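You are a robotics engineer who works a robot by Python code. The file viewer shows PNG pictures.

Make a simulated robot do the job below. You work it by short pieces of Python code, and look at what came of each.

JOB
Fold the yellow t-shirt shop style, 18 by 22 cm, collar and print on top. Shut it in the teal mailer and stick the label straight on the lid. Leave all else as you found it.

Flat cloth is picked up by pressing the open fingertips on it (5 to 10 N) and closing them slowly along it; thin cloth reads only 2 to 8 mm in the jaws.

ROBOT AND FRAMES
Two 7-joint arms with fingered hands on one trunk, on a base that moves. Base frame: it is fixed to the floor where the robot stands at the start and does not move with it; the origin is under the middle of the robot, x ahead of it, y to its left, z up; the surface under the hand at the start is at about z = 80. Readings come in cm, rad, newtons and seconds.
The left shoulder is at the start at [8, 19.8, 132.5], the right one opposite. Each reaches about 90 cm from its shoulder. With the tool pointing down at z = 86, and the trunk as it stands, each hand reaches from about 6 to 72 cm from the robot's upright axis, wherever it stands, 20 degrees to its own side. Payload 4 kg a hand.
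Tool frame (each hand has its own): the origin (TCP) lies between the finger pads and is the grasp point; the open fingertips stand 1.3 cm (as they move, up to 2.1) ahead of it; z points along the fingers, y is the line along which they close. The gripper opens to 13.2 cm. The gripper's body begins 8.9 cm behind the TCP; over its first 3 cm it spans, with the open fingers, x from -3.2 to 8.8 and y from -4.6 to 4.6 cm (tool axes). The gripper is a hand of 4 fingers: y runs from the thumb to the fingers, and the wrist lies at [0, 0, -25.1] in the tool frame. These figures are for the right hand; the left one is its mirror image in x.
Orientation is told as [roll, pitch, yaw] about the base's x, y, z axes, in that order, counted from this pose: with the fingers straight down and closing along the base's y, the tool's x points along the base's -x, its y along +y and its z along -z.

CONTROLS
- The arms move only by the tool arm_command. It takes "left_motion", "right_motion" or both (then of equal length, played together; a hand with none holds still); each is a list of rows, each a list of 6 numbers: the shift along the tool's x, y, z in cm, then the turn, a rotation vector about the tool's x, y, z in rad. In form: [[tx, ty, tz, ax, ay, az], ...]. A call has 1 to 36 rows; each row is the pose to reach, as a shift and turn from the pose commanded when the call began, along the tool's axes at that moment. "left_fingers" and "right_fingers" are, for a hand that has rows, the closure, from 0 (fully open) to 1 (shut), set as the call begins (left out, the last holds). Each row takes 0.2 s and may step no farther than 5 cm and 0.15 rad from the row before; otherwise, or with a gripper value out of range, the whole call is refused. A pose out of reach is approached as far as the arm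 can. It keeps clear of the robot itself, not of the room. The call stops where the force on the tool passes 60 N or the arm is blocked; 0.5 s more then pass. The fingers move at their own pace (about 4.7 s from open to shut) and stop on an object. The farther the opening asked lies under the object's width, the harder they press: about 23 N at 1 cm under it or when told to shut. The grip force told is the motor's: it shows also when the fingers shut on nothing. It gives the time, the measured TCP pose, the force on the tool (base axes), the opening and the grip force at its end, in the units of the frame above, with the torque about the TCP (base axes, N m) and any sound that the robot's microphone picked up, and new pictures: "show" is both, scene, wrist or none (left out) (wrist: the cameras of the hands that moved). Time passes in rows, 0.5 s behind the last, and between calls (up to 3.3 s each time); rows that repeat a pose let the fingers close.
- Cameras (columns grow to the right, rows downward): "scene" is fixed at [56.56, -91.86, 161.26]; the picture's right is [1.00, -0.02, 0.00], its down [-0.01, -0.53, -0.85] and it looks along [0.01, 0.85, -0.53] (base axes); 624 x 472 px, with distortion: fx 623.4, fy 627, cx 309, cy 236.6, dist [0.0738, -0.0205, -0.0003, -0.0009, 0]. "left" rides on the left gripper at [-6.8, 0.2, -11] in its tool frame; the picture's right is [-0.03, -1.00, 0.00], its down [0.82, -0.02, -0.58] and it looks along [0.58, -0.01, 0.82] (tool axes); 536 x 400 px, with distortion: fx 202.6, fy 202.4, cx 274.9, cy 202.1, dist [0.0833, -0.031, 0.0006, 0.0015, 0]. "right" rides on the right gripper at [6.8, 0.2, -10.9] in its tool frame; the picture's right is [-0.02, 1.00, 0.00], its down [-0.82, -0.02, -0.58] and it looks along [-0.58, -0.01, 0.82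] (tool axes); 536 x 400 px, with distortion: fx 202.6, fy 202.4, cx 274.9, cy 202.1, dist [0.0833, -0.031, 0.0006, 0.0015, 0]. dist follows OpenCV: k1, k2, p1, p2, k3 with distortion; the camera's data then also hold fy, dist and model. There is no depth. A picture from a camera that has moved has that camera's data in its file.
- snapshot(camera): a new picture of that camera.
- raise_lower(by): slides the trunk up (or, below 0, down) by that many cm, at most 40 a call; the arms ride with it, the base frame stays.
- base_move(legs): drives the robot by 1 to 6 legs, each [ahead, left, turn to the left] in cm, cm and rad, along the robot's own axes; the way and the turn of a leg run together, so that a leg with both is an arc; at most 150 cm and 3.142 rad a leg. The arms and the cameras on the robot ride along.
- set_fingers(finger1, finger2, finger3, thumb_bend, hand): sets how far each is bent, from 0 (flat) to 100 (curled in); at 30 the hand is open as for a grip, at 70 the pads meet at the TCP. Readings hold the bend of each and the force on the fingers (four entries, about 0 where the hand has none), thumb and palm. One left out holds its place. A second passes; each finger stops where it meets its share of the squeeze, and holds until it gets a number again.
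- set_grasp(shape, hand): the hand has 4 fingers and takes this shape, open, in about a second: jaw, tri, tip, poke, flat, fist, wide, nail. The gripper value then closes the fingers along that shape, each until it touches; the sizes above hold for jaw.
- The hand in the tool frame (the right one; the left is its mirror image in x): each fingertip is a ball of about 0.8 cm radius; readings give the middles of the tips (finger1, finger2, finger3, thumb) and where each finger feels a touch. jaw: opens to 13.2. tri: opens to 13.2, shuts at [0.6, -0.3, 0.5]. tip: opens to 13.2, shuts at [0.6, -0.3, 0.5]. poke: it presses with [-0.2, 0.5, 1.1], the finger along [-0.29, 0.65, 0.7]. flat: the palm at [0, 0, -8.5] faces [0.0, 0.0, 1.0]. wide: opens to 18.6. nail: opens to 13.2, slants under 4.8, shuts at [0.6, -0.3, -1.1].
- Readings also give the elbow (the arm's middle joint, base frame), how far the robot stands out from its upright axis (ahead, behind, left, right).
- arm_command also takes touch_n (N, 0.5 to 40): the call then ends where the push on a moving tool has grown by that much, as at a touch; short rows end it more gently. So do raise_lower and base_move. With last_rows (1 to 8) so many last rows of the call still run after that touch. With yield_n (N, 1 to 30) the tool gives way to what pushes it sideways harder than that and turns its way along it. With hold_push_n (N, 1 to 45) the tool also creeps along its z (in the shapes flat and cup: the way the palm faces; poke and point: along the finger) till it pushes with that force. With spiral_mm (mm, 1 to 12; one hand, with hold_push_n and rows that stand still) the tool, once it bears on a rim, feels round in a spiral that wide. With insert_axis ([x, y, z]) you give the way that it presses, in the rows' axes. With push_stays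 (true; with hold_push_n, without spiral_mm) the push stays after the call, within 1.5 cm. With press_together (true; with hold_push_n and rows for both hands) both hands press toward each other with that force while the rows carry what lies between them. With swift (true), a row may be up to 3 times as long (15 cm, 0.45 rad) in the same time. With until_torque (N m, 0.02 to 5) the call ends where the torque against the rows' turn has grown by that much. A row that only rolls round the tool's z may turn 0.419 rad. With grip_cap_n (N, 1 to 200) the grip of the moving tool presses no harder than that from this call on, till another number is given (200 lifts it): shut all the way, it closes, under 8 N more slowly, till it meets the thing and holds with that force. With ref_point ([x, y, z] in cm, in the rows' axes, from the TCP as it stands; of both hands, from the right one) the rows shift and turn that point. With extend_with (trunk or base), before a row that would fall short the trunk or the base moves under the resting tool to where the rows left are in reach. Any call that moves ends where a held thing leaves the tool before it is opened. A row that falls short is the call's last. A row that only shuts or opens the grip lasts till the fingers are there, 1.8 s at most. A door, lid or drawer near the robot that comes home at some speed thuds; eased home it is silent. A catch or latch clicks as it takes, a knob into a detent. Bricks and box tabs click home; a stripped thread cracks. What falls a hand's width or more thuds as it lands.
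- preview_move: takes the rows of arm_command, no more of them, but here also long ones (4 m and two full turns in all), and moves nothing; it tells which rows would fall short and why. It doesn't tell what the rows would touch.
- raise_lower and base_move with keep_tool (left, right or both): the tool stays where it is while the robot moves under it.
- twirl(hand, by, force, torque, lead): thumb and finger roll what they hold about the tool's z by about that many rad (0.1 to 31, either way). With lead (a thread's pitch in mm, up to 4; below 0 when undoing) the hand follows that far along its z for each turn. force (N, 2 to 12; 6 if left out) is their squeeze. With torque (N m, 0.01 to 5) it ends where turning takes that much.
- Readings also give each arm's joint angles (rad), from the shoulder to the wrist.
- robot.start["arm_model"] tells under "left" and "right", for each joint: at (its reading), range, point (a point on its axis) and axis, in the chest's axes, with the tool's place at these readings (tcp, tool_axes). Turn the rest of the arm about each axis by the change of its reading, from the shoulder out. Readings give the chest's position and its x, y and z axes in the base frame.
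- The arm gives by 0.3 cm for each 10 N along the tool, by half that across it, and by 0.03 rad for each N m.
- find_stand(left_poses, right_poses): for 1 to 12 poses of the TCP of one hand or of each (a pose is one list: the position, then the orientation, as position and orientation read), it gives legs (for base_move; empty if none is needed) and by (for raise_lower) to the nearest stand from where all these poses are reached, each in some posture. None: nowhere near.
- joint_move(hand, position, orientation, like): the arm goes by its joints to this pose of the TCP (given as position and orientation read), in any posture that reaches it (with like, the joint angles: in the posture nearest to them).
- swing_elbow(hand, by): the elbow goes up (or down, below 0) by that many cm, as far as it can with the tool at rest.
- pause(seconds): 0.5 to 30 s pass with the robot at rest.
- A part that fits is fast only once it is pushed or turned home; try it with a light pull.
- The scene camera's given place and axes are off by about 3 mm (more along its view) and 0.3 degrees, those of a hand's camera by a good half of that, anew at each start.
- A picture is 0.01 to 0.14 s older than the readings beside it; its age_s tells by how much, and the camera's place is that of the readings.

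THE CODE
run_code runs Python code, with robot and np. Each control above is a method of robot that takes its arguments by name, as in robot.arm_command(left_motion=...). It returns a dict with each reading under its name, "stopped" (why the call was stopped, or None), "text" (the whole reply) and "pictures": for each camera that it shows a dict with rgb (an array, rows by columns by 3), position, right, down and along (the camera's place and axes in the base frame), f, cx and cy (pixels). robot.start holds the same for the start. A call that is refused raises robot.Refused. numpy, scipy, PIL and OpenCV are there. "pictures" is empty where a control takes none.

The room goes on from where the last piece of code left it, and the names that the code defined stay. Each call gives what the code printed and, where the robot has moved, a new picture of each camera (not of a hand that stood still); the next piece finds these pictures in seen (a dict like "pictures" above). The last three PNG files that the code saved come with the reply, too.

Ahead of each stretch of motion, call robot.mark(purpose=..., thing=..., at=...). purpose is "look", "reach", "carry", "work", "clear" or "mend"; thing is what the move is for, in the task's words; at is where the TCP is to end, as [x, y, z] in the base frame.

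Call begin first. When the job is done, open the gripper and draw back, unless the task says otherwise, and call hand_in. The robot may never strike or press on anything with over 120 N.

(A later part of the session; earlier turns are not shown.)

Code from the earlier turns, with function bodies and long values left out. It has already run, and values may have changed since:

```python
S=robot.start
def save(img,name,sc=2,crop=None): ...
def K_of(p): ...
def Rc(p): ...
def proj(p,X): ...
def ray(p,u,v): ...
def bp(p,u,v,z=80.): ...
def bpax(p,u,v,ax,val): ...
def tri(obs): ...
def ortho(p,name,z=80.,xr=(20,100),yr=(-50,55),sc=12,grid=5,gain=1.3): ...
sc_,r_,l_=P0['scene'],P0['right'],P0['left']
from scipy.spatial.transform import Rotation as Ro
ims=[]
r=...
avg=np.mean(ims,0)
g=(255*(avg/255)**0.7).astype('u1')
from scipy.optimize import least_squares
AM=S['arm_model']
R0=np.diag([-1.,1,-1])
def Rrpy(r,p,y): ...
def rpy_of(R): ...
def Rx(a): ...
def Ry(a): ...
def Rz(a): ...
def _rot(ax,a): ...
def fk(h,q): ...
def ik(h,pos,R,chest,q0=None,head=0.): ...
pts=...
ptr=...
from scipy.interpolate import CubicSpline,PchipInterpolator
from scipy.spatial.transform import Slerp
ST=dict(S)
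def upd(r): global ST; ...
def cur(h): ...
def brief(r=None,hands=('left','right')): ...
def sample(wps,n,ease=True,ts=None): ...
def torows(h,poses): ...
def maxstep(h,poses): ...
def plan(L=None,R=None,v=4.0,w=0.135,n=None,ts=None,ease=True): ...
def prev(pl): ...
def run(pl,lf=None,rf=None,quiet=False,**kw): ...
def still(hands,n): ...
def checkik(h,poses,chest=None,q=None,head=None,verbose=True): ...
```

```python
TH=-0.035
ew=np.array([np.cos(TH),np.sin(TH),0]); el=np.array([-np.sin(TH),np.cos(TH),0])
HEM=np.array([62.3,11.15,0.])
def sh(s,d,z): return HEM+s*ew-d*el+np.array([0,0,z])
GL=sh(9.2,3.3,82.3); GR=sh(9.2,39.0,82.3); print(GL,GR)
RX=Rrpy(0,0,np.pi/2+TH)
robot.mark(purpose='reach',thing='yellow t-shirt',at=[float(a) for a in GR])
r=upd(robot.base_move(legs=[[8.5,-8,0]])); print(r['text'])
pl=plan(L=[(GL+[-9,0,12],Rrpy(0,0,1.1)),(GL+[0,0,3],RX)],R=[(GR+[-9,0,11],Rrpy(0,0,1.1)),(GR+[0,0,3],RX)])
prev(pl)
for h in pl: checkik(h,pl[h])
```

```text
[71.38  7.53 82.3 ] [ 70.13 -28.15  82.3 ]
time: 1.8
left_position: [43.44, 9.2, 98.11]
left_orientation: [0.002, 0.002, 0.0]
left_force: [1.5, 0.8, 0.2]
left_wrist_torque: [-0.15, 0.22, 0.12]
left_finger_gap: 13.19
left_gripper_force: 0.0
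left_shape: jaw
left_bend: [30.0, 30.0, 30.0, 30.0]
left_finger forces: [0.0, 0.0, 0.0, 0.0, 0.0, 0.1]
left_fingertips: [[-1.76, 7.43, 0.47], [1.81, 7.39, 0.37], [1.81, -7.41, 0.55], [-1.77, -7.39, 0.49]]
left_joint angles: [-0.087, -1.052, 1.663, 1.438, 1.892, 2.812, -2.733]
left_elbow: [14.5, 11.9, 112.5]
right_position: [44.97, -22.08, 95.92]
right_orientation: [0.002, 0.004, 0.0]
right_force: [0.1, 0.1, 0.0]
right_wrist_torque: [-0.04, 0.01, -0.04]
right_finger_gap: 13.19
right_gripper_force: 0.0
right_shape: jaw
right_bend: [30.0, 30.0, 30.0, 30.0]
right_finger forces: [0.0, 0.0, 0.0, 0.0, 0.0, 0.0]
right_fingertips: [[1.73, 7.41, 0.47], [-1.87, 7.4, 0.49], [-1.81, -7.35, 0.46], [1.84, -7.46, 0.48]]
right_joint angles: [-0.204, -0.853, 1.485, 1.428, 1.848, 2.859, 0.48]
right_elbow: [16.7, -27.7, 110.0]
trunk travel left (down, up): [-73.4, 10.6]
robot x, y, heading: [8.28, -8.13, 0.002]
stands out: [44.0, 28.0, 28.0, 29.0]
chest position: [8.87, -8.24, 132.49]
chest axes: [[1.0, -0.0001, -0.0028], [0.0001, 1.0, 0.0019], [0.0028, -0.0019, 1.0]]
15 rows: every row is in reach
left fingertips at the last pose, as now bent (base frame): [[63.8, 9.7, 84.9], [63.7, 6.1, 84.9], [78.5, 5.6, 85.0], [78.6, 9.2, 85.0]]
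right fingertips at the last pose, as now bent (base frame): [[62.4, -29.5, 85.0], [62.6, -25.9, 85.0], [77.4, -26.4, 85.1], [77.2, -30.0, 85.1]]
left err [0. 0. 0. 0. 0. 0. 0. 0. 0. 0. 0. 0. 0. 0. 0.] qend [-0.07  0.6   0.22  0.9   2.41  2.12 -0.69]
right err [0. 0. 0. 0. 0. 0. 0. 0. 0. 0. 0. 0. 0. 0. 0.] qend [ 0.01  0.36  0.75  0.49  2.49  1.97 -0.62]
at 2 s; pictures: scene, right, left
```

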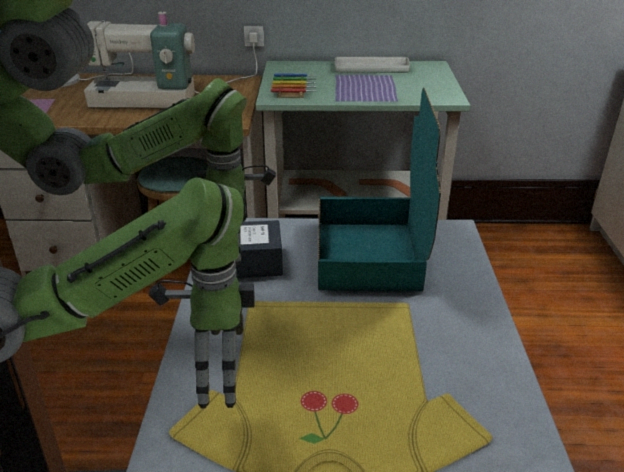

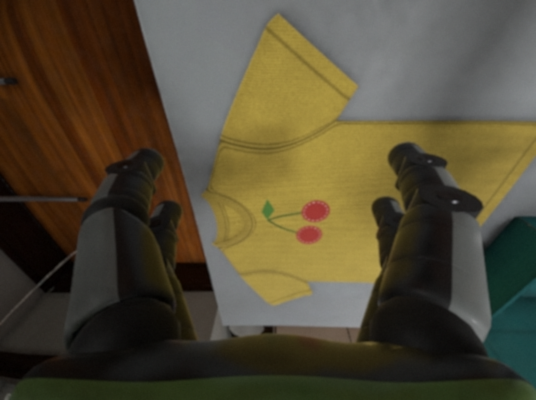

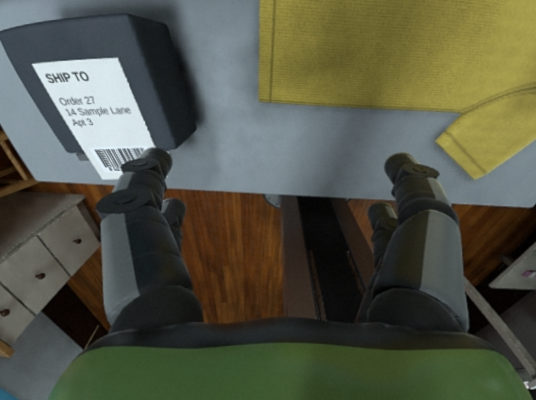

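```python
P1=dict(seen)
pl=plan(L=[(GL+[-9,0,12],Rrpy(0,0,1.1)),(GL+[0,0,2.2],RX)],R=[(GR+[-9,0,11],Rrpy(0,0,1.1)),(GR+[0,0,2.2],RX)],n=17)
r=run(pl,lf=0.68,rf=0.68,show='both')
P2=r['pictures']
print(r['left_fingertips'],r['right_fingertips'])
def tips(h):
    p,R=cur(h); return p+np.array(ST[h+'_fingertips'])@R.T
print(tips('left'),tips('right'))
ortho(P2['left'],'o1.png',z=80.4,xr=(45,95),yr=(-25,30),sc=16); ortho(P2['right'],'o2.png',z=80.4,xr=(45,95),yr=(-45,10),sc=16)
```

```text
t 6.2 stopped None base [8.26, -8.11, 0.002] chest [8.94, -8.0, 132.12]
  left [71.27, 7.62, 84.59] [-0.002, 0.002, 1.532] F [2.8, 0.4, 0.0] gap 4.25 grip 0.0 ff [0.1, 0.0, 0.0, 0.0, 0.0, 0.0]
  right [69.95, -28.0, 84.68] [-0.004, 0.0, 1.534] F [-1.2, -1.2, 1.9] gap 4.18 grip 0.0 ff [0.0, 0.0, 0.0, 0.1, 0.1, 0.1]
[[-1.78, 2.82, 0.51], [1.81, 2.98, 0.49], [1.83, -2.93, 0.47], [-1.8, -2.93, 0.49]] [[1.8, 2.87, 0.5], [-1.76, 2.88, 0.51], [-1.85, -2.89, 0.56], [1.86, -2.92, 0.6]]
[[68.52  9.51 84.07]
 [68.22  5.93 84.1 ]
 [74.13  5.68 84.13]
 [74.27  9.3  84.1 ]] [[ 67.02 -29.69  84.17]
 [ 67.14 -26.14  84.16]
 [ 72.91 -26.26  84.13]
 [ 72.8  -29.97  84.09]]
at 6 s; pictures: scene, right, left, o1.png, o2.png
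```

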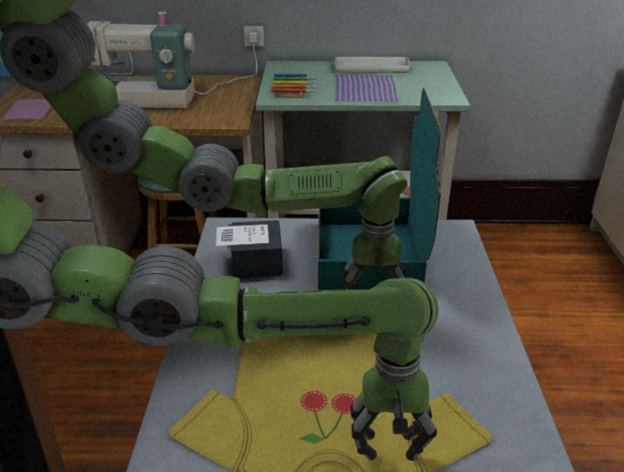

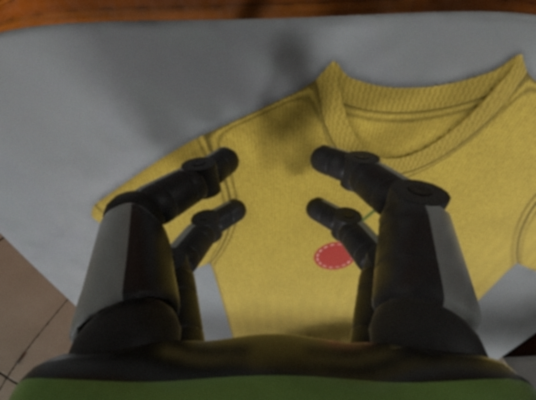

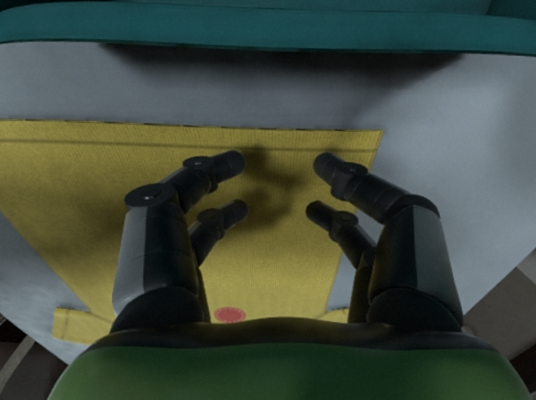

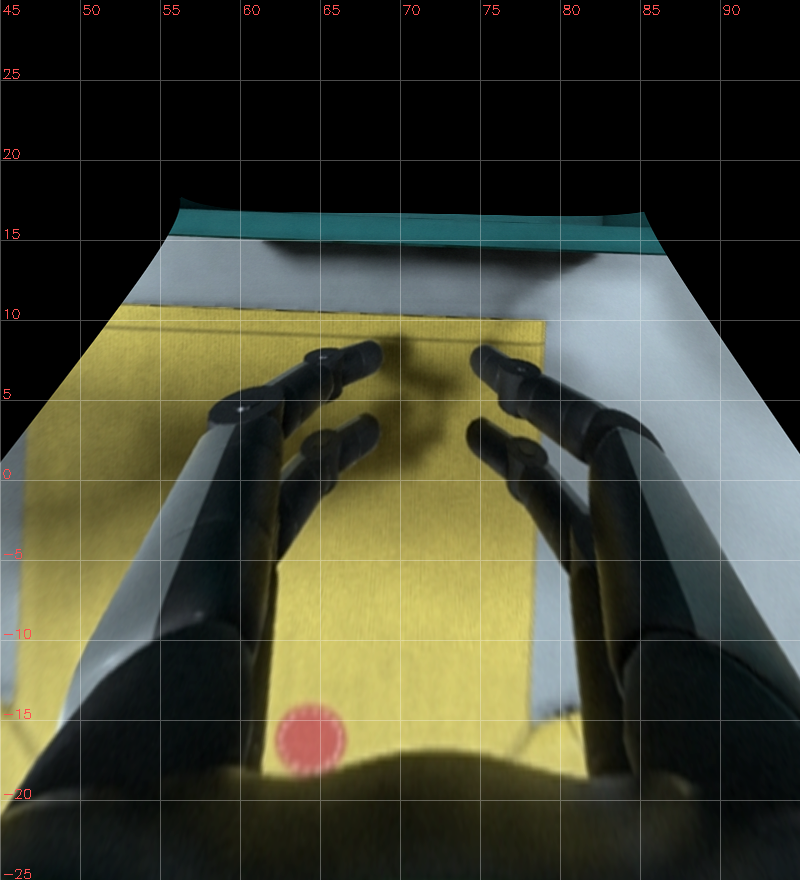

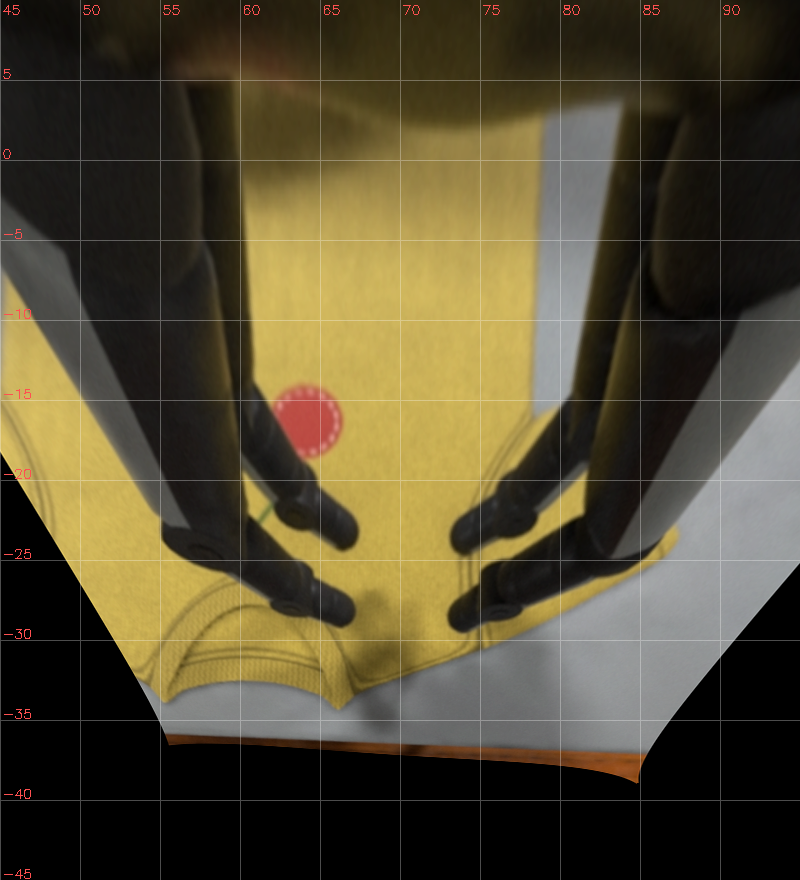

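```python
GL=GL+[0,-0.55,0]
def press(tg,n1=3,n2=7,N=7,**kw):
    pl={h:sample([cur(h),(np.array(p,float),R)],n1,ease=False) for h,(p,R) in tg.items()}
    pl={h:o+[o[-1]]*n2 for h,o in pl.items()}
    return run(pl,hold_push_n=N,**kw)
robot.mark(purpose='reach',thing='yellow t-shirt',at=[float(GR[0]),float(GR[1]),81.6])
r=press({'left':(GL+[0,0,.1],RX),'right':(GR+[0,0,.1],RX)})
print(r['text'][:600]); print(tips('left'),tips('right'))
```

```text
t 8.6 stopped None base [8.26, -8.11, 0.002] chest [8.81, -8.0, 132.12]
  left [71.46, 7.06, 81.65] [0.0, 0.004, 1.541] F [0.6, 2.2, 6.8] gap 4.18 grip 0.0 ff [0.1, 0.0, 0.1, 0.1, 0.0, 0.0]
  right [70.05, -28.13, 82.47] [-0.004, 0.0, 1.534] F [-1.5, 0.1, 3.6] gap 4.18 grip 0.0 ff [0.0, 0.0, 0.1, 0.1, 0.0, 0.0]
time: 8.6
left_position: [71.46, 7.06, 81.65]
left_orientation: [0.0, 0.004, 1.541]
left_force: [0.6, 2.2, 6.8]
left_mean force: [1.2, 2.83, 6.79]
left_wrist_torque: [0.1, 0.58, 0.37]
left_finger_gap: 4.18
left_gripper_force: 0.0
left_shape: jaw
left_bend: [57.0, 57.0, 57.0, 57.0]
left_finger forces: [0.1, 0.0, 0.1, 0.1, 0.0, 0.0]
left_fingertips: [[-1.78, 2.82, 0.51], [1.81, 2.98, 0.49], [1.83, -2.93, 0.47], [-1.8, -2.93, 0.49]]
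left_joint angles: [-0.084, 0.578, 0.291, 0.721, 2.517, 1.934, -0.572]
left_elbow: [40.7, 9.7, 110.0]
right_position: [70.05, -28.13, 82.47]
right_orientation: [-0.00
[[68.69  8.92 81.13]
 [68.43  5.34 81.17]
 [74.33  5.14 81.19]
 [74.44  8.77 81.15]] [[ 67.12 -29.82  81.96]
 [ 67.24 -26.27  81.95]
 [ 73.01 -26.39  81.92]
 [ 72.9  -30.1   81.88]]
at 9 s; pictures: scene, right, left
```

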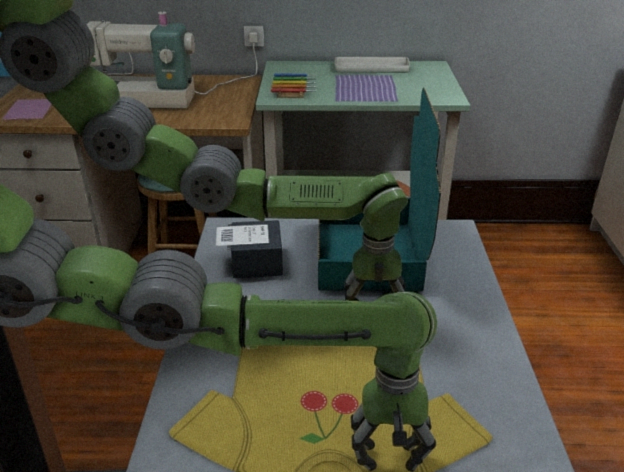

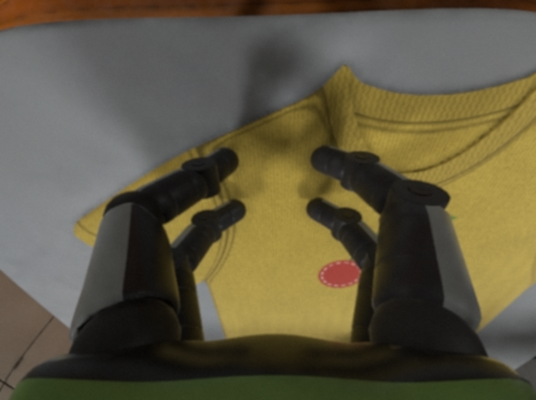

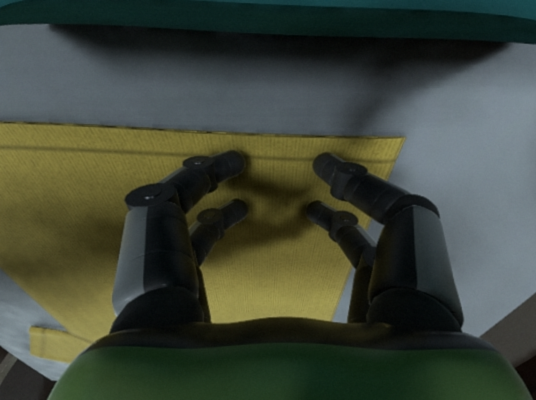

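```python
print(r['text'][560:])
save(seen['right']['rgb'],'r.png',5,(150,40,420,280)); save(seen['left']['rgb'],'l.png',5,(150,40,420,280))
```

```text
-28.13, 82.47]
right_orientation: [-0.004, 0.0, 1.534]
right_force: [-1.5, 0.1, 3.6]
right_mean force: [-0.77, -0.5, 3.15]
right_wrist_torque: [-0.27, -0.29, 0.07]
right_finger_gap: 4.18
right_gripper_force: 0.0
right_shape: jaw
right_bend: [57.0, 57.0, 58.0, 57.0]
right_finger forces: [0.0, 0.0, 0.1, 0.1, 0.0, 0.0]
right_fingertips: [[1.8, 2.87, 0.5], [-1.76, 2.88, 0.51], [-1.85, -2.89, 0.56], [1.86, -2.92, 0.6]]
right_joint angles: [0.007, 0.379, 0.719, 0.449, 2.545, 1.871, -0.565]
right_elbow: [39.3, -27.9, 112.1]
left joints allow a turn about the tool's z of: [2.443, -3.491]
right joints allow a turn about the tool's z of: [3.665, -2.443]
trunk travel left (down, up): [-73.4, 10.6]
robot x, y, heading: [8.26, -8.11, 0.002]
stands out: [70.0, 28.0, 28.0, 30.0]
chest position: [8.81, -8.0, 132.12]
chest axes: [[1.0, 0.0, -0.0024], [0.0, 1.0, 0.0002], [0.0024, -0.0002, 1.0]]
at 9 s; pictures: r.png, l.png
```

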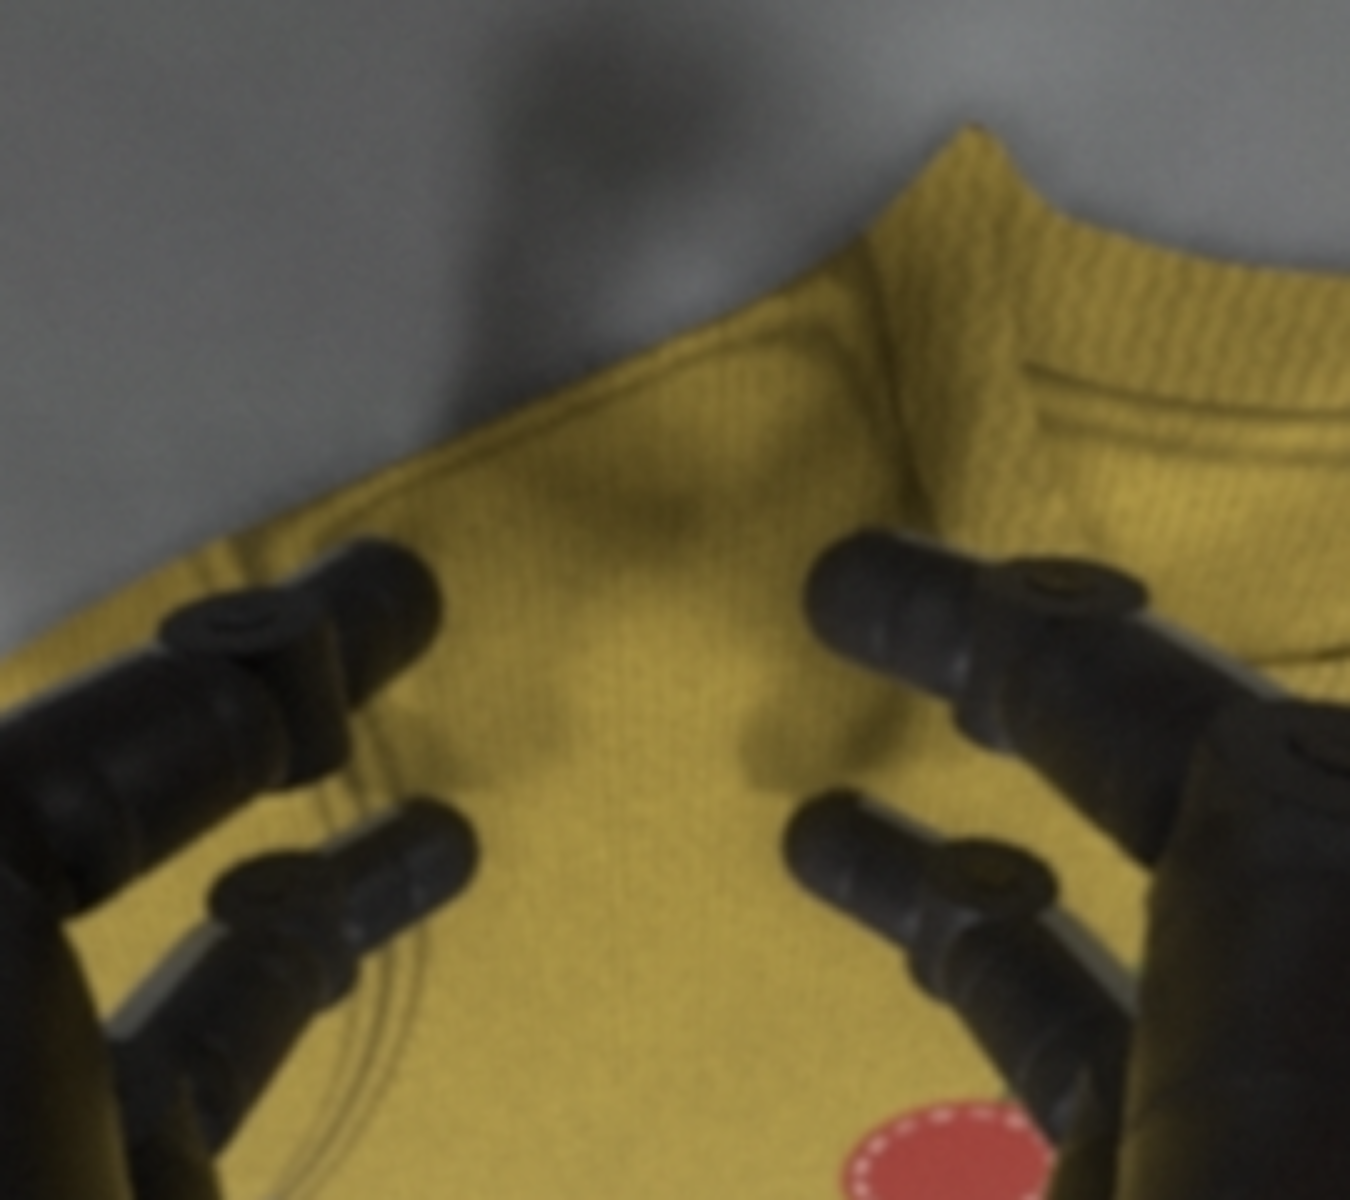

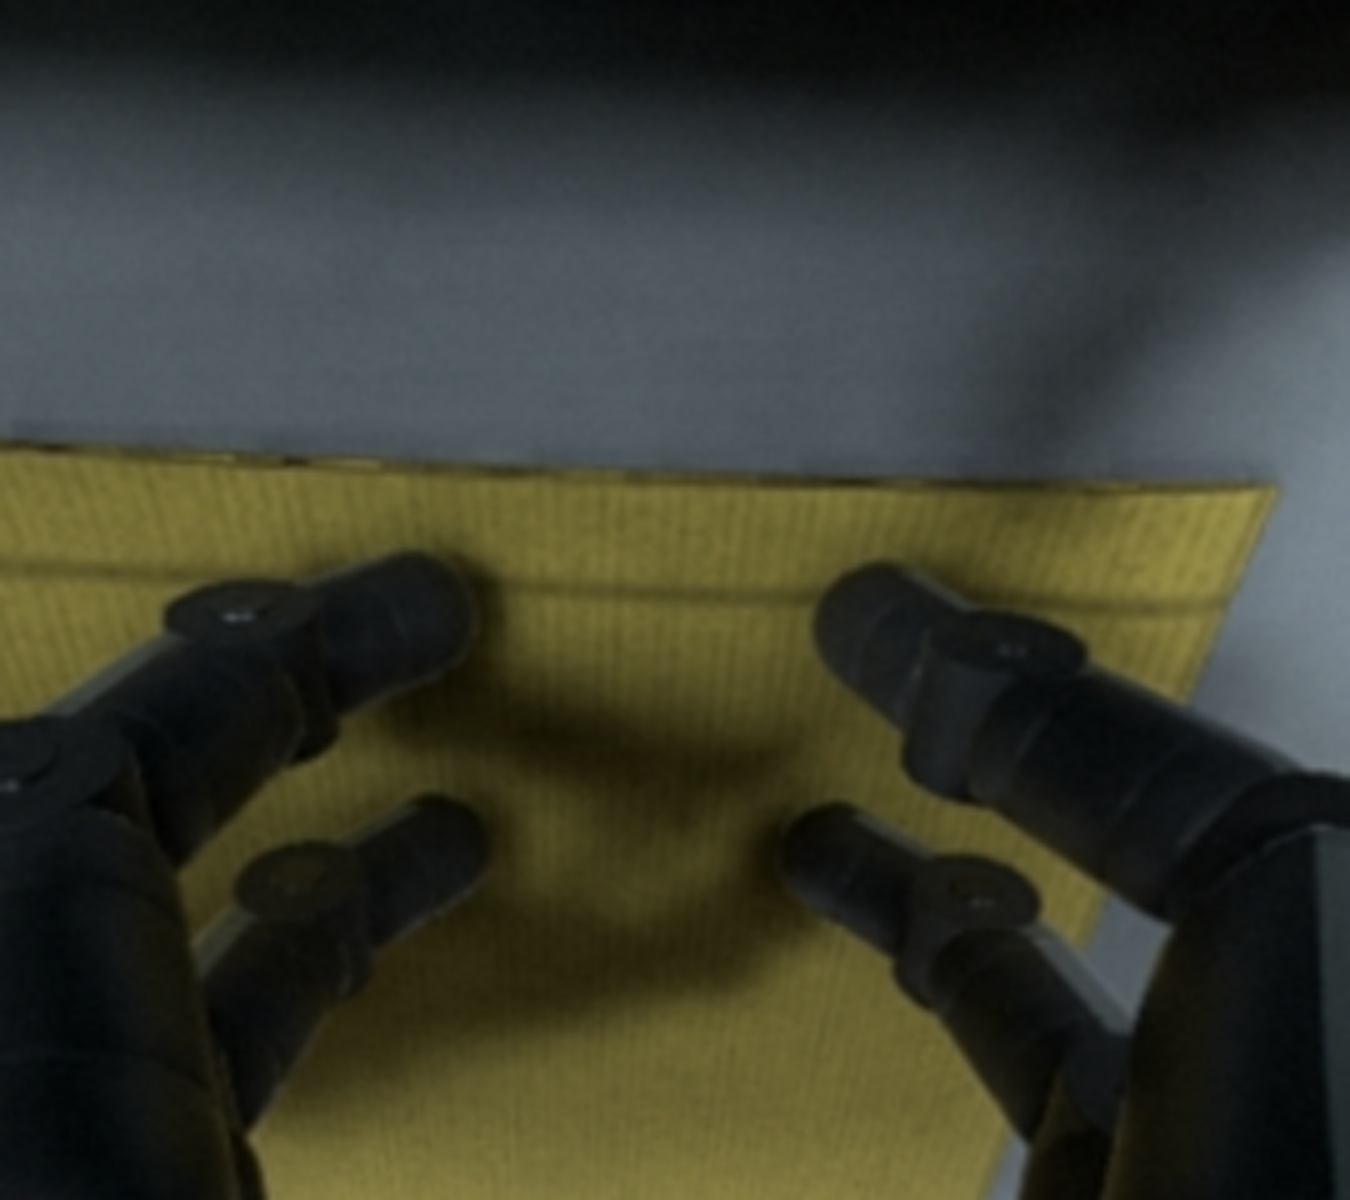

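```python
r=press({'right':(np.r_[GR[:2],81.8],RX)},n1=2,n2=4,N=8)
print(r['right_mean force'],r['left_force'],r['left_position'])
```

```text
t 10.2 stopped None base [8.26, -8.11, 0.002] chest [8.77, -7.99, 132.13]
  right [70.19, -28.15, 81.6] [0.005, 0.0, 1.543] F [-0.4, -1.4, 6.0] gap 4.18 grip 0.0 ff [0.0, 0.0, 0.1, 0.0, 0.1, 0.0]
[-0.19, -1.16, 4.57] [1.1, 1.3, 5.7] [71.45, 7.06, 81.64]
at 10 s; pictures: scene, right
```

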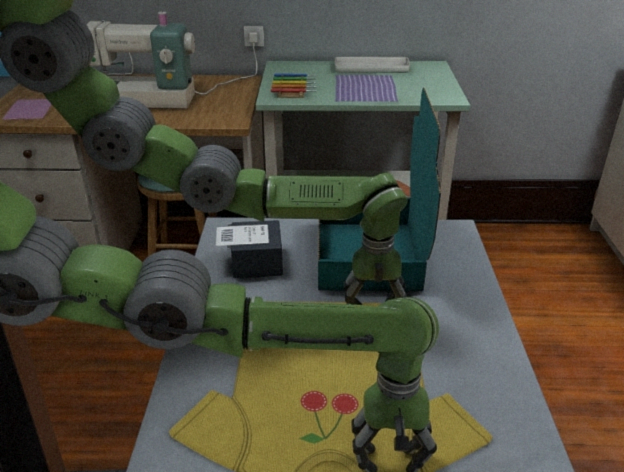

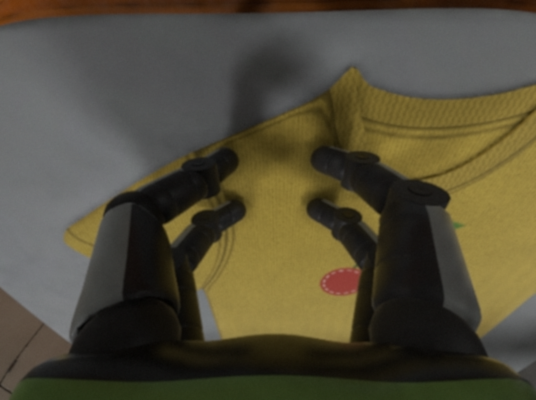

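```python
robot.mark(purpose='work',thing='yellow t-shirt',at=[float(GR[0]),float(GR[1]),81.6])
r=run(still(('left','right'),6),lf=1,rf=1,hold_push_n=7,show='both')
print(r['left_fingertips'],r['right_fingertips'],r['left_bend'],r['right_bend'])
save(r['pictures']['right']['rgb'],'r.png',4,(130,20,430,300)); save(r['pictures']['left']['rgb'],'l.png',4,(130,20,430,300))
```

```text
t 11.9 stopped None base [8.26, -8.11, 0.002] chest [8.72, -8.0, 132.13]
  left [71.53, 6.98, 81.63] [-0.005, 0.004, 1.541] F [2.9, 0.8, 9.9] gap 0.34 grip 0.0 ff [0.1, 0.1, 0.0, 0.0, 0.0, 0.0]
  right [70.22, -28.13, 81.59] [0.003, 0.0, 1.543] F [-1.1, -1.5, 7.6] gap 0.34 grip 0.2 ff [0.0, 0.0, 0.0, 0.1, 0.0, 0.1]
[[-1.87, 1.37, 0.51], [1.77, 1.33, 0.52], [1.83, -1.01, 0.51], [-1.81, -0.74, 0.46]] [[1.76, 1.2, 0.54], [-1.82, 1.16, 0.49], [-1.83, -1.38, 0.49], [1.86, -0.66, 0.64]] [67.0, 67.0, 69.0, 70.0] [67.0, 68.0, 67.0, 70.0]
at 12 s; pictures: scene, right, left, r.png, l.png
```

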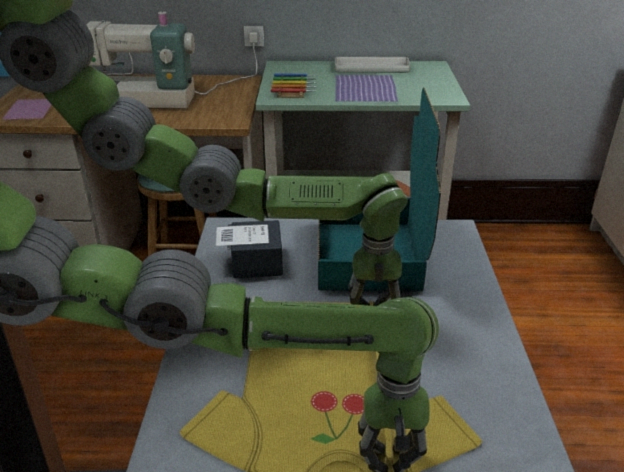

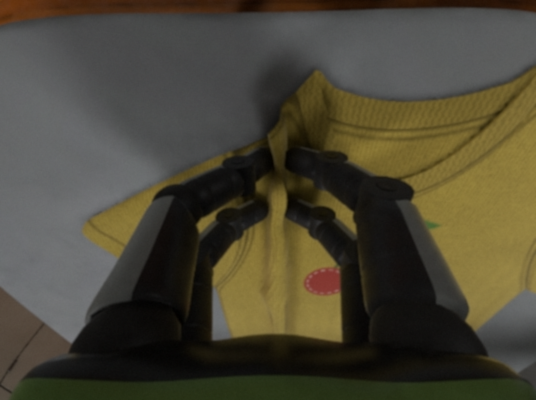

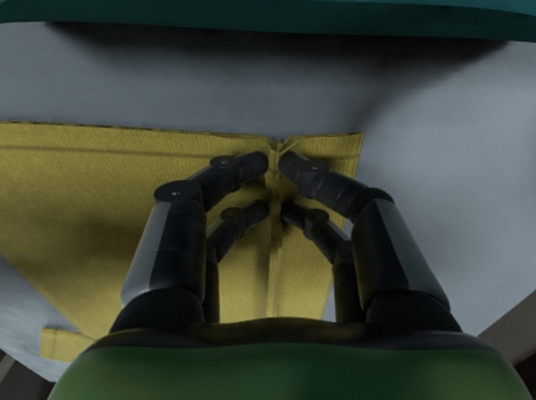

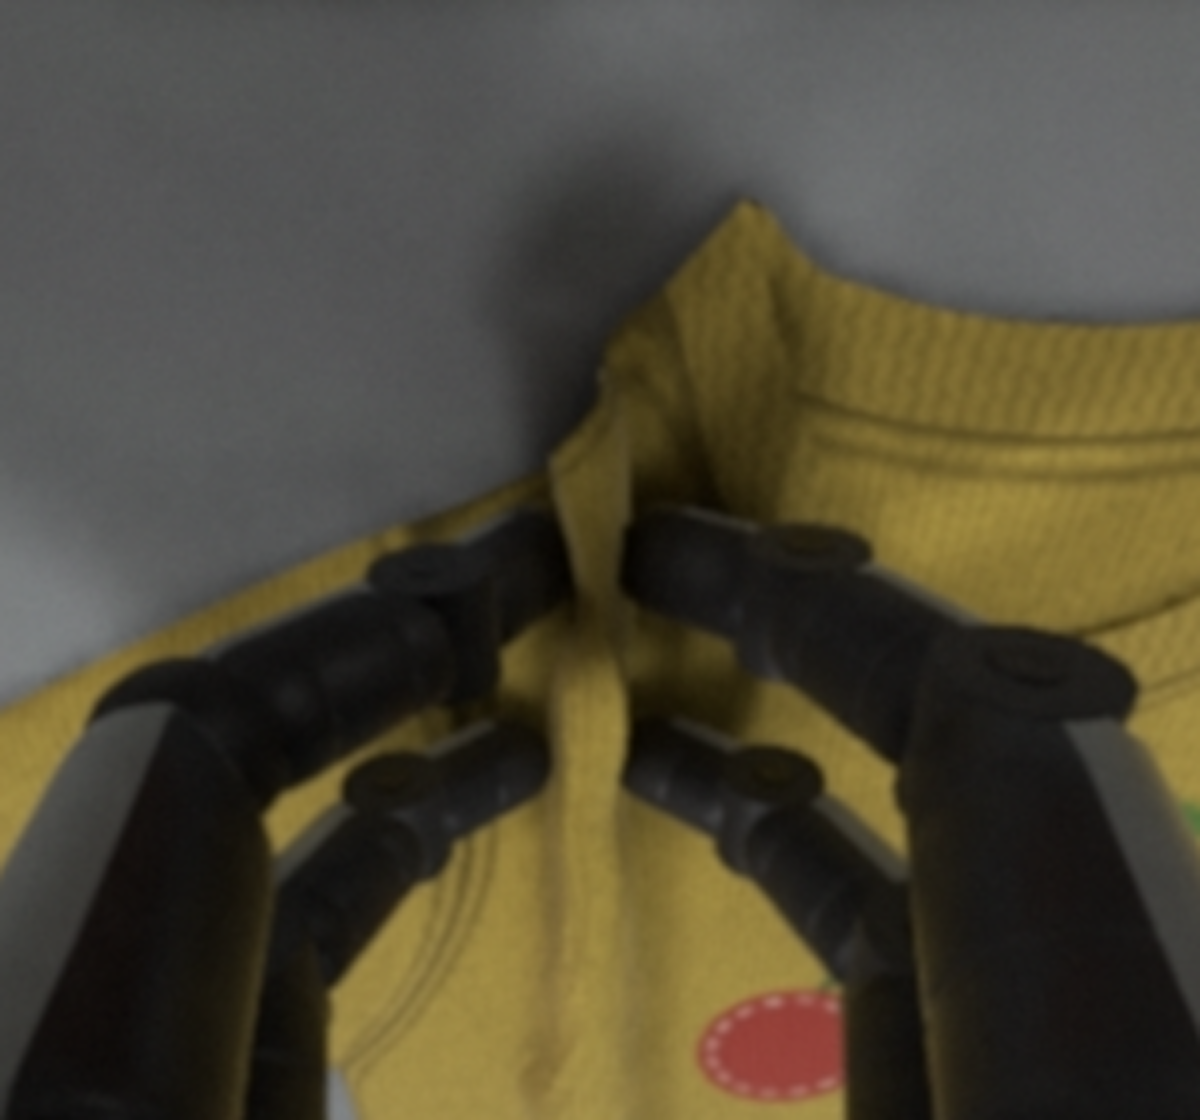

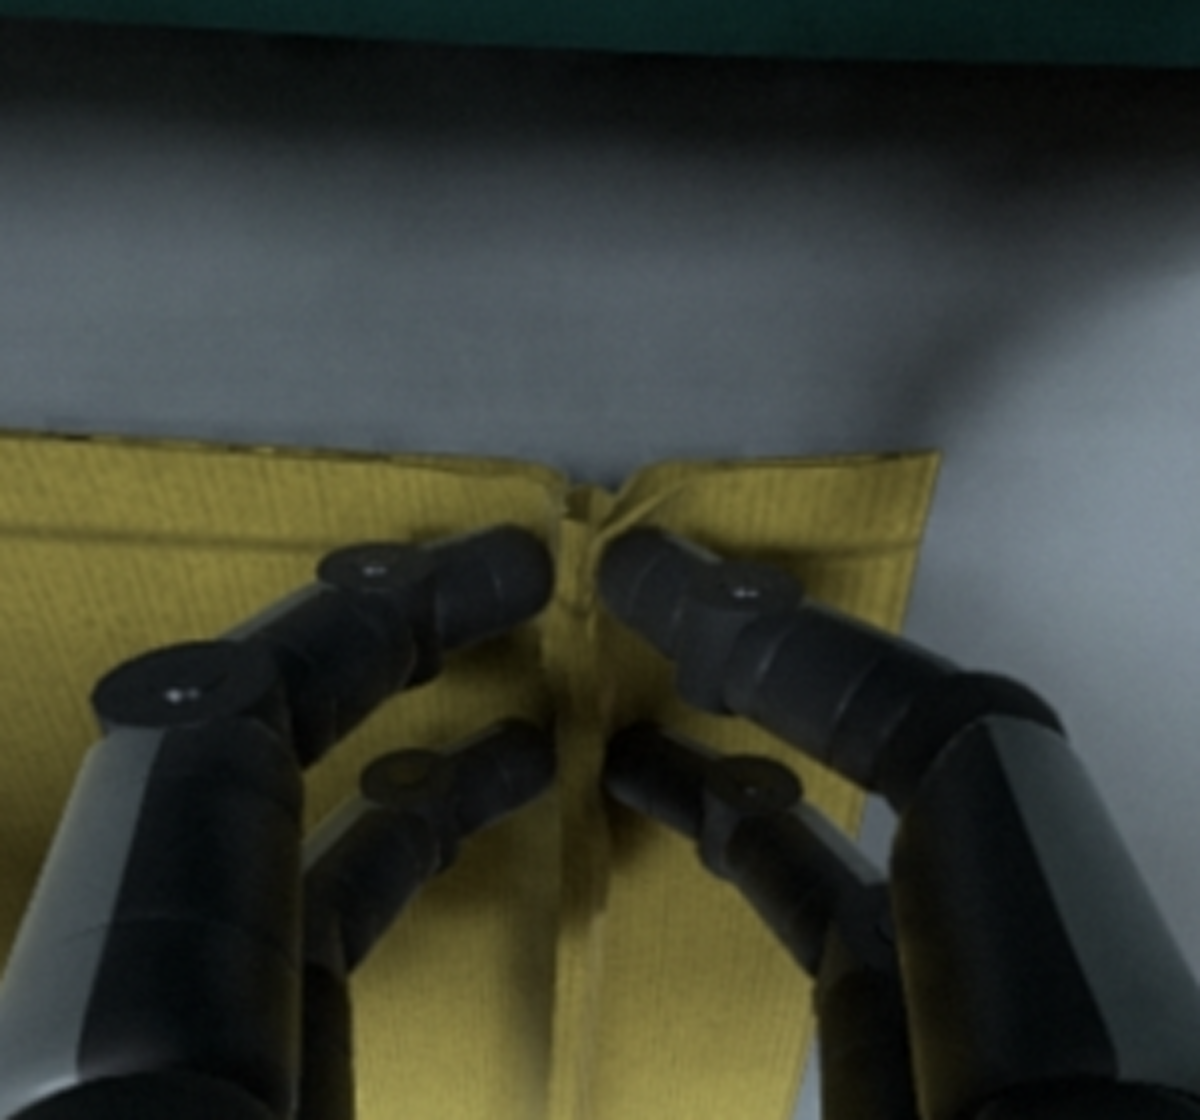

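```python
def tilt(a,R=None): return Ro.from_rotvec(-a*el).as_matrix()@(RX if R is None else R)
A_L=cur('left')[0].copy(); A_R=cur('right')[0].copy(); A_L[2]=A_R[2]=0
def both(lst):
    return dict(L=[(A_L+ds*ew+[0,0,z],tilt(t)) for ds,z,t in lst],R=[(A_R+ds*ew+[0,0,z],tilt(t)) for ds,z,t in lst])
robot.mark(purpose='work',thing='yellow t-shirt',at=[float(A_R[0]+1),float(A_R[1]),98.])
pl=plan(**both([(0,81.7,0),(0,84,0.02),(1,98,0.3)]),n=12,ts=[0,2,4,12],ease=False)
prev(pl)
r=run(pl,show='both')
print(r['left_fingertips'],r['right_fingertips'])
save(r['pictures']['scene']['rgb'],'s.png',2.5,(130,100,560,472))
```

```text
12 rows: every row is in reach
left fingertips at the last pose, as now bent (base frame): [[71.3, 8.8, 96.7], [71.3, 5.2, 96.7], [73.3, 5.1, 97.3], [73.2, 8.7, 97.1]]
right fingertips at the last pose, as now bent (base frame): [[70.1, -29.9, 97.0], [70.3, -26.3, 97.0], [72.5, -26.4, 97.7], [72.0, -30.0, 97.4]]
t 14.9 stopped None base [8.26, -8.11, 0.002] chest [8.83, -8.0, 132.62]
  left [72.4, 6.9, 97.52] [-0.293, -0.007, 1.536] F [3.2, 0.3, -1.0] gap 0.0 grip 23.1 ff [0.0, 0.0, 0.1, 0.0, 0.0, 0.0]
  right [71.15, -28.12, 97.77] [-0.297, 0.002, 1.536] F [-0.6, -1.2, 1.5] gap 0.0 grip 23.2 ff [0.1, 0.0, 0.0, 0.0, 0.1, 0.0]
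[[-1.76, 1.13, 0.5], [1.88, 1.01, 0.55], [1.79, -0.46, 0.67], [-1.82, -0.55, 0.59]] [[1.8, 1.01, 0.44], [-1.79, 0.79, 0.46], [-1.78, -0.73, 0.56], [1.87, -0.69, 0.44]]
at 15 s; pictures: scene, right, left, s.png
```

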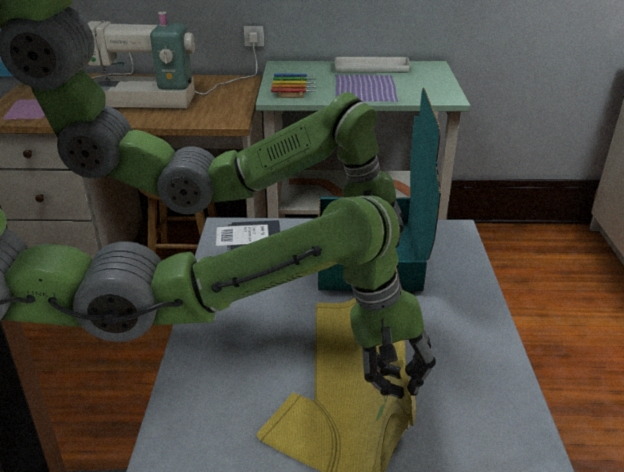

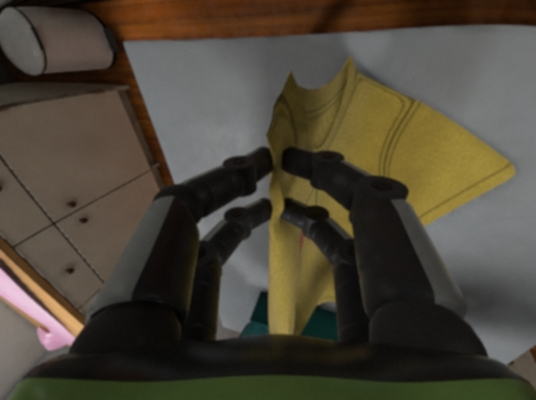

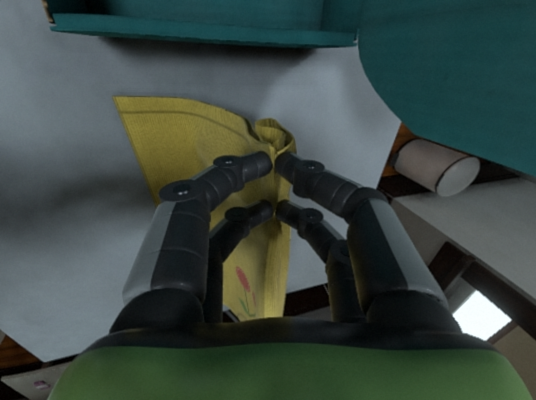

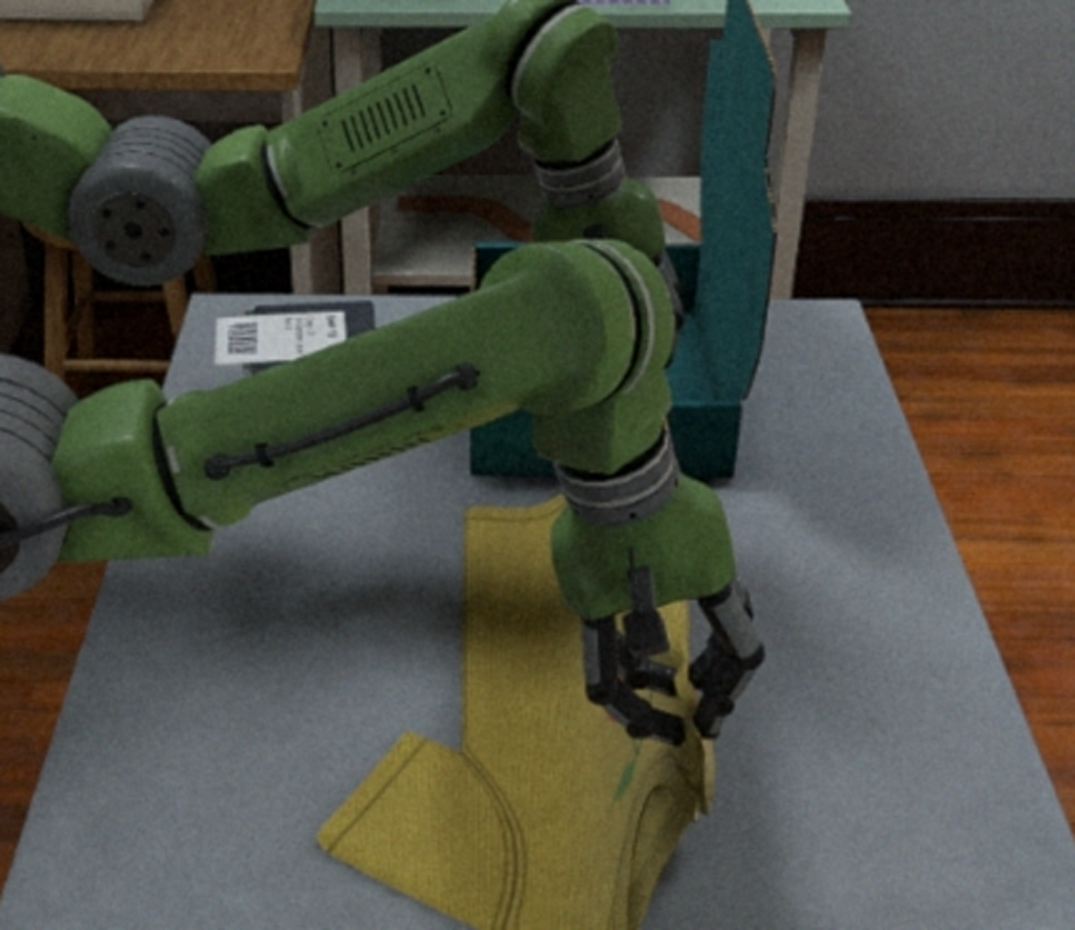

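```python
brief()
P3=dict(seen)
def gam(im,g=0.7): return (255*(im/255.)**g).astype('u1')
save(gam(seen['left']['rgb']),'l.png',5,(100,70,360,330)); save(gam(seen['right']['rgb']),'r.png',4,(220,30,530,340))
```

```text
t 14.9 stopped None base [8.26, -8.11, 0.002] chest [8.83, -8.0, 132.62]
  left [72.4, 6.9, 97.52] [-0.293, -0.007, 1.536] F [3.2, 0.3, -1.0] gap 0.0 grip 23.1 ff [0.0, 0.0, 0.1, 0.0, 0.0, 0.0]
  right [71.15, -28.12, 97.77] [-0.297, 0.002, 1.536] F [-0.6, -1.2, 1.5] gap 0.0 grip 23.2 ff [0.1, 0.0, 0.0, 0.0, 0.1, 0.0]
at 15 s; pictures: l.png, r.png
```

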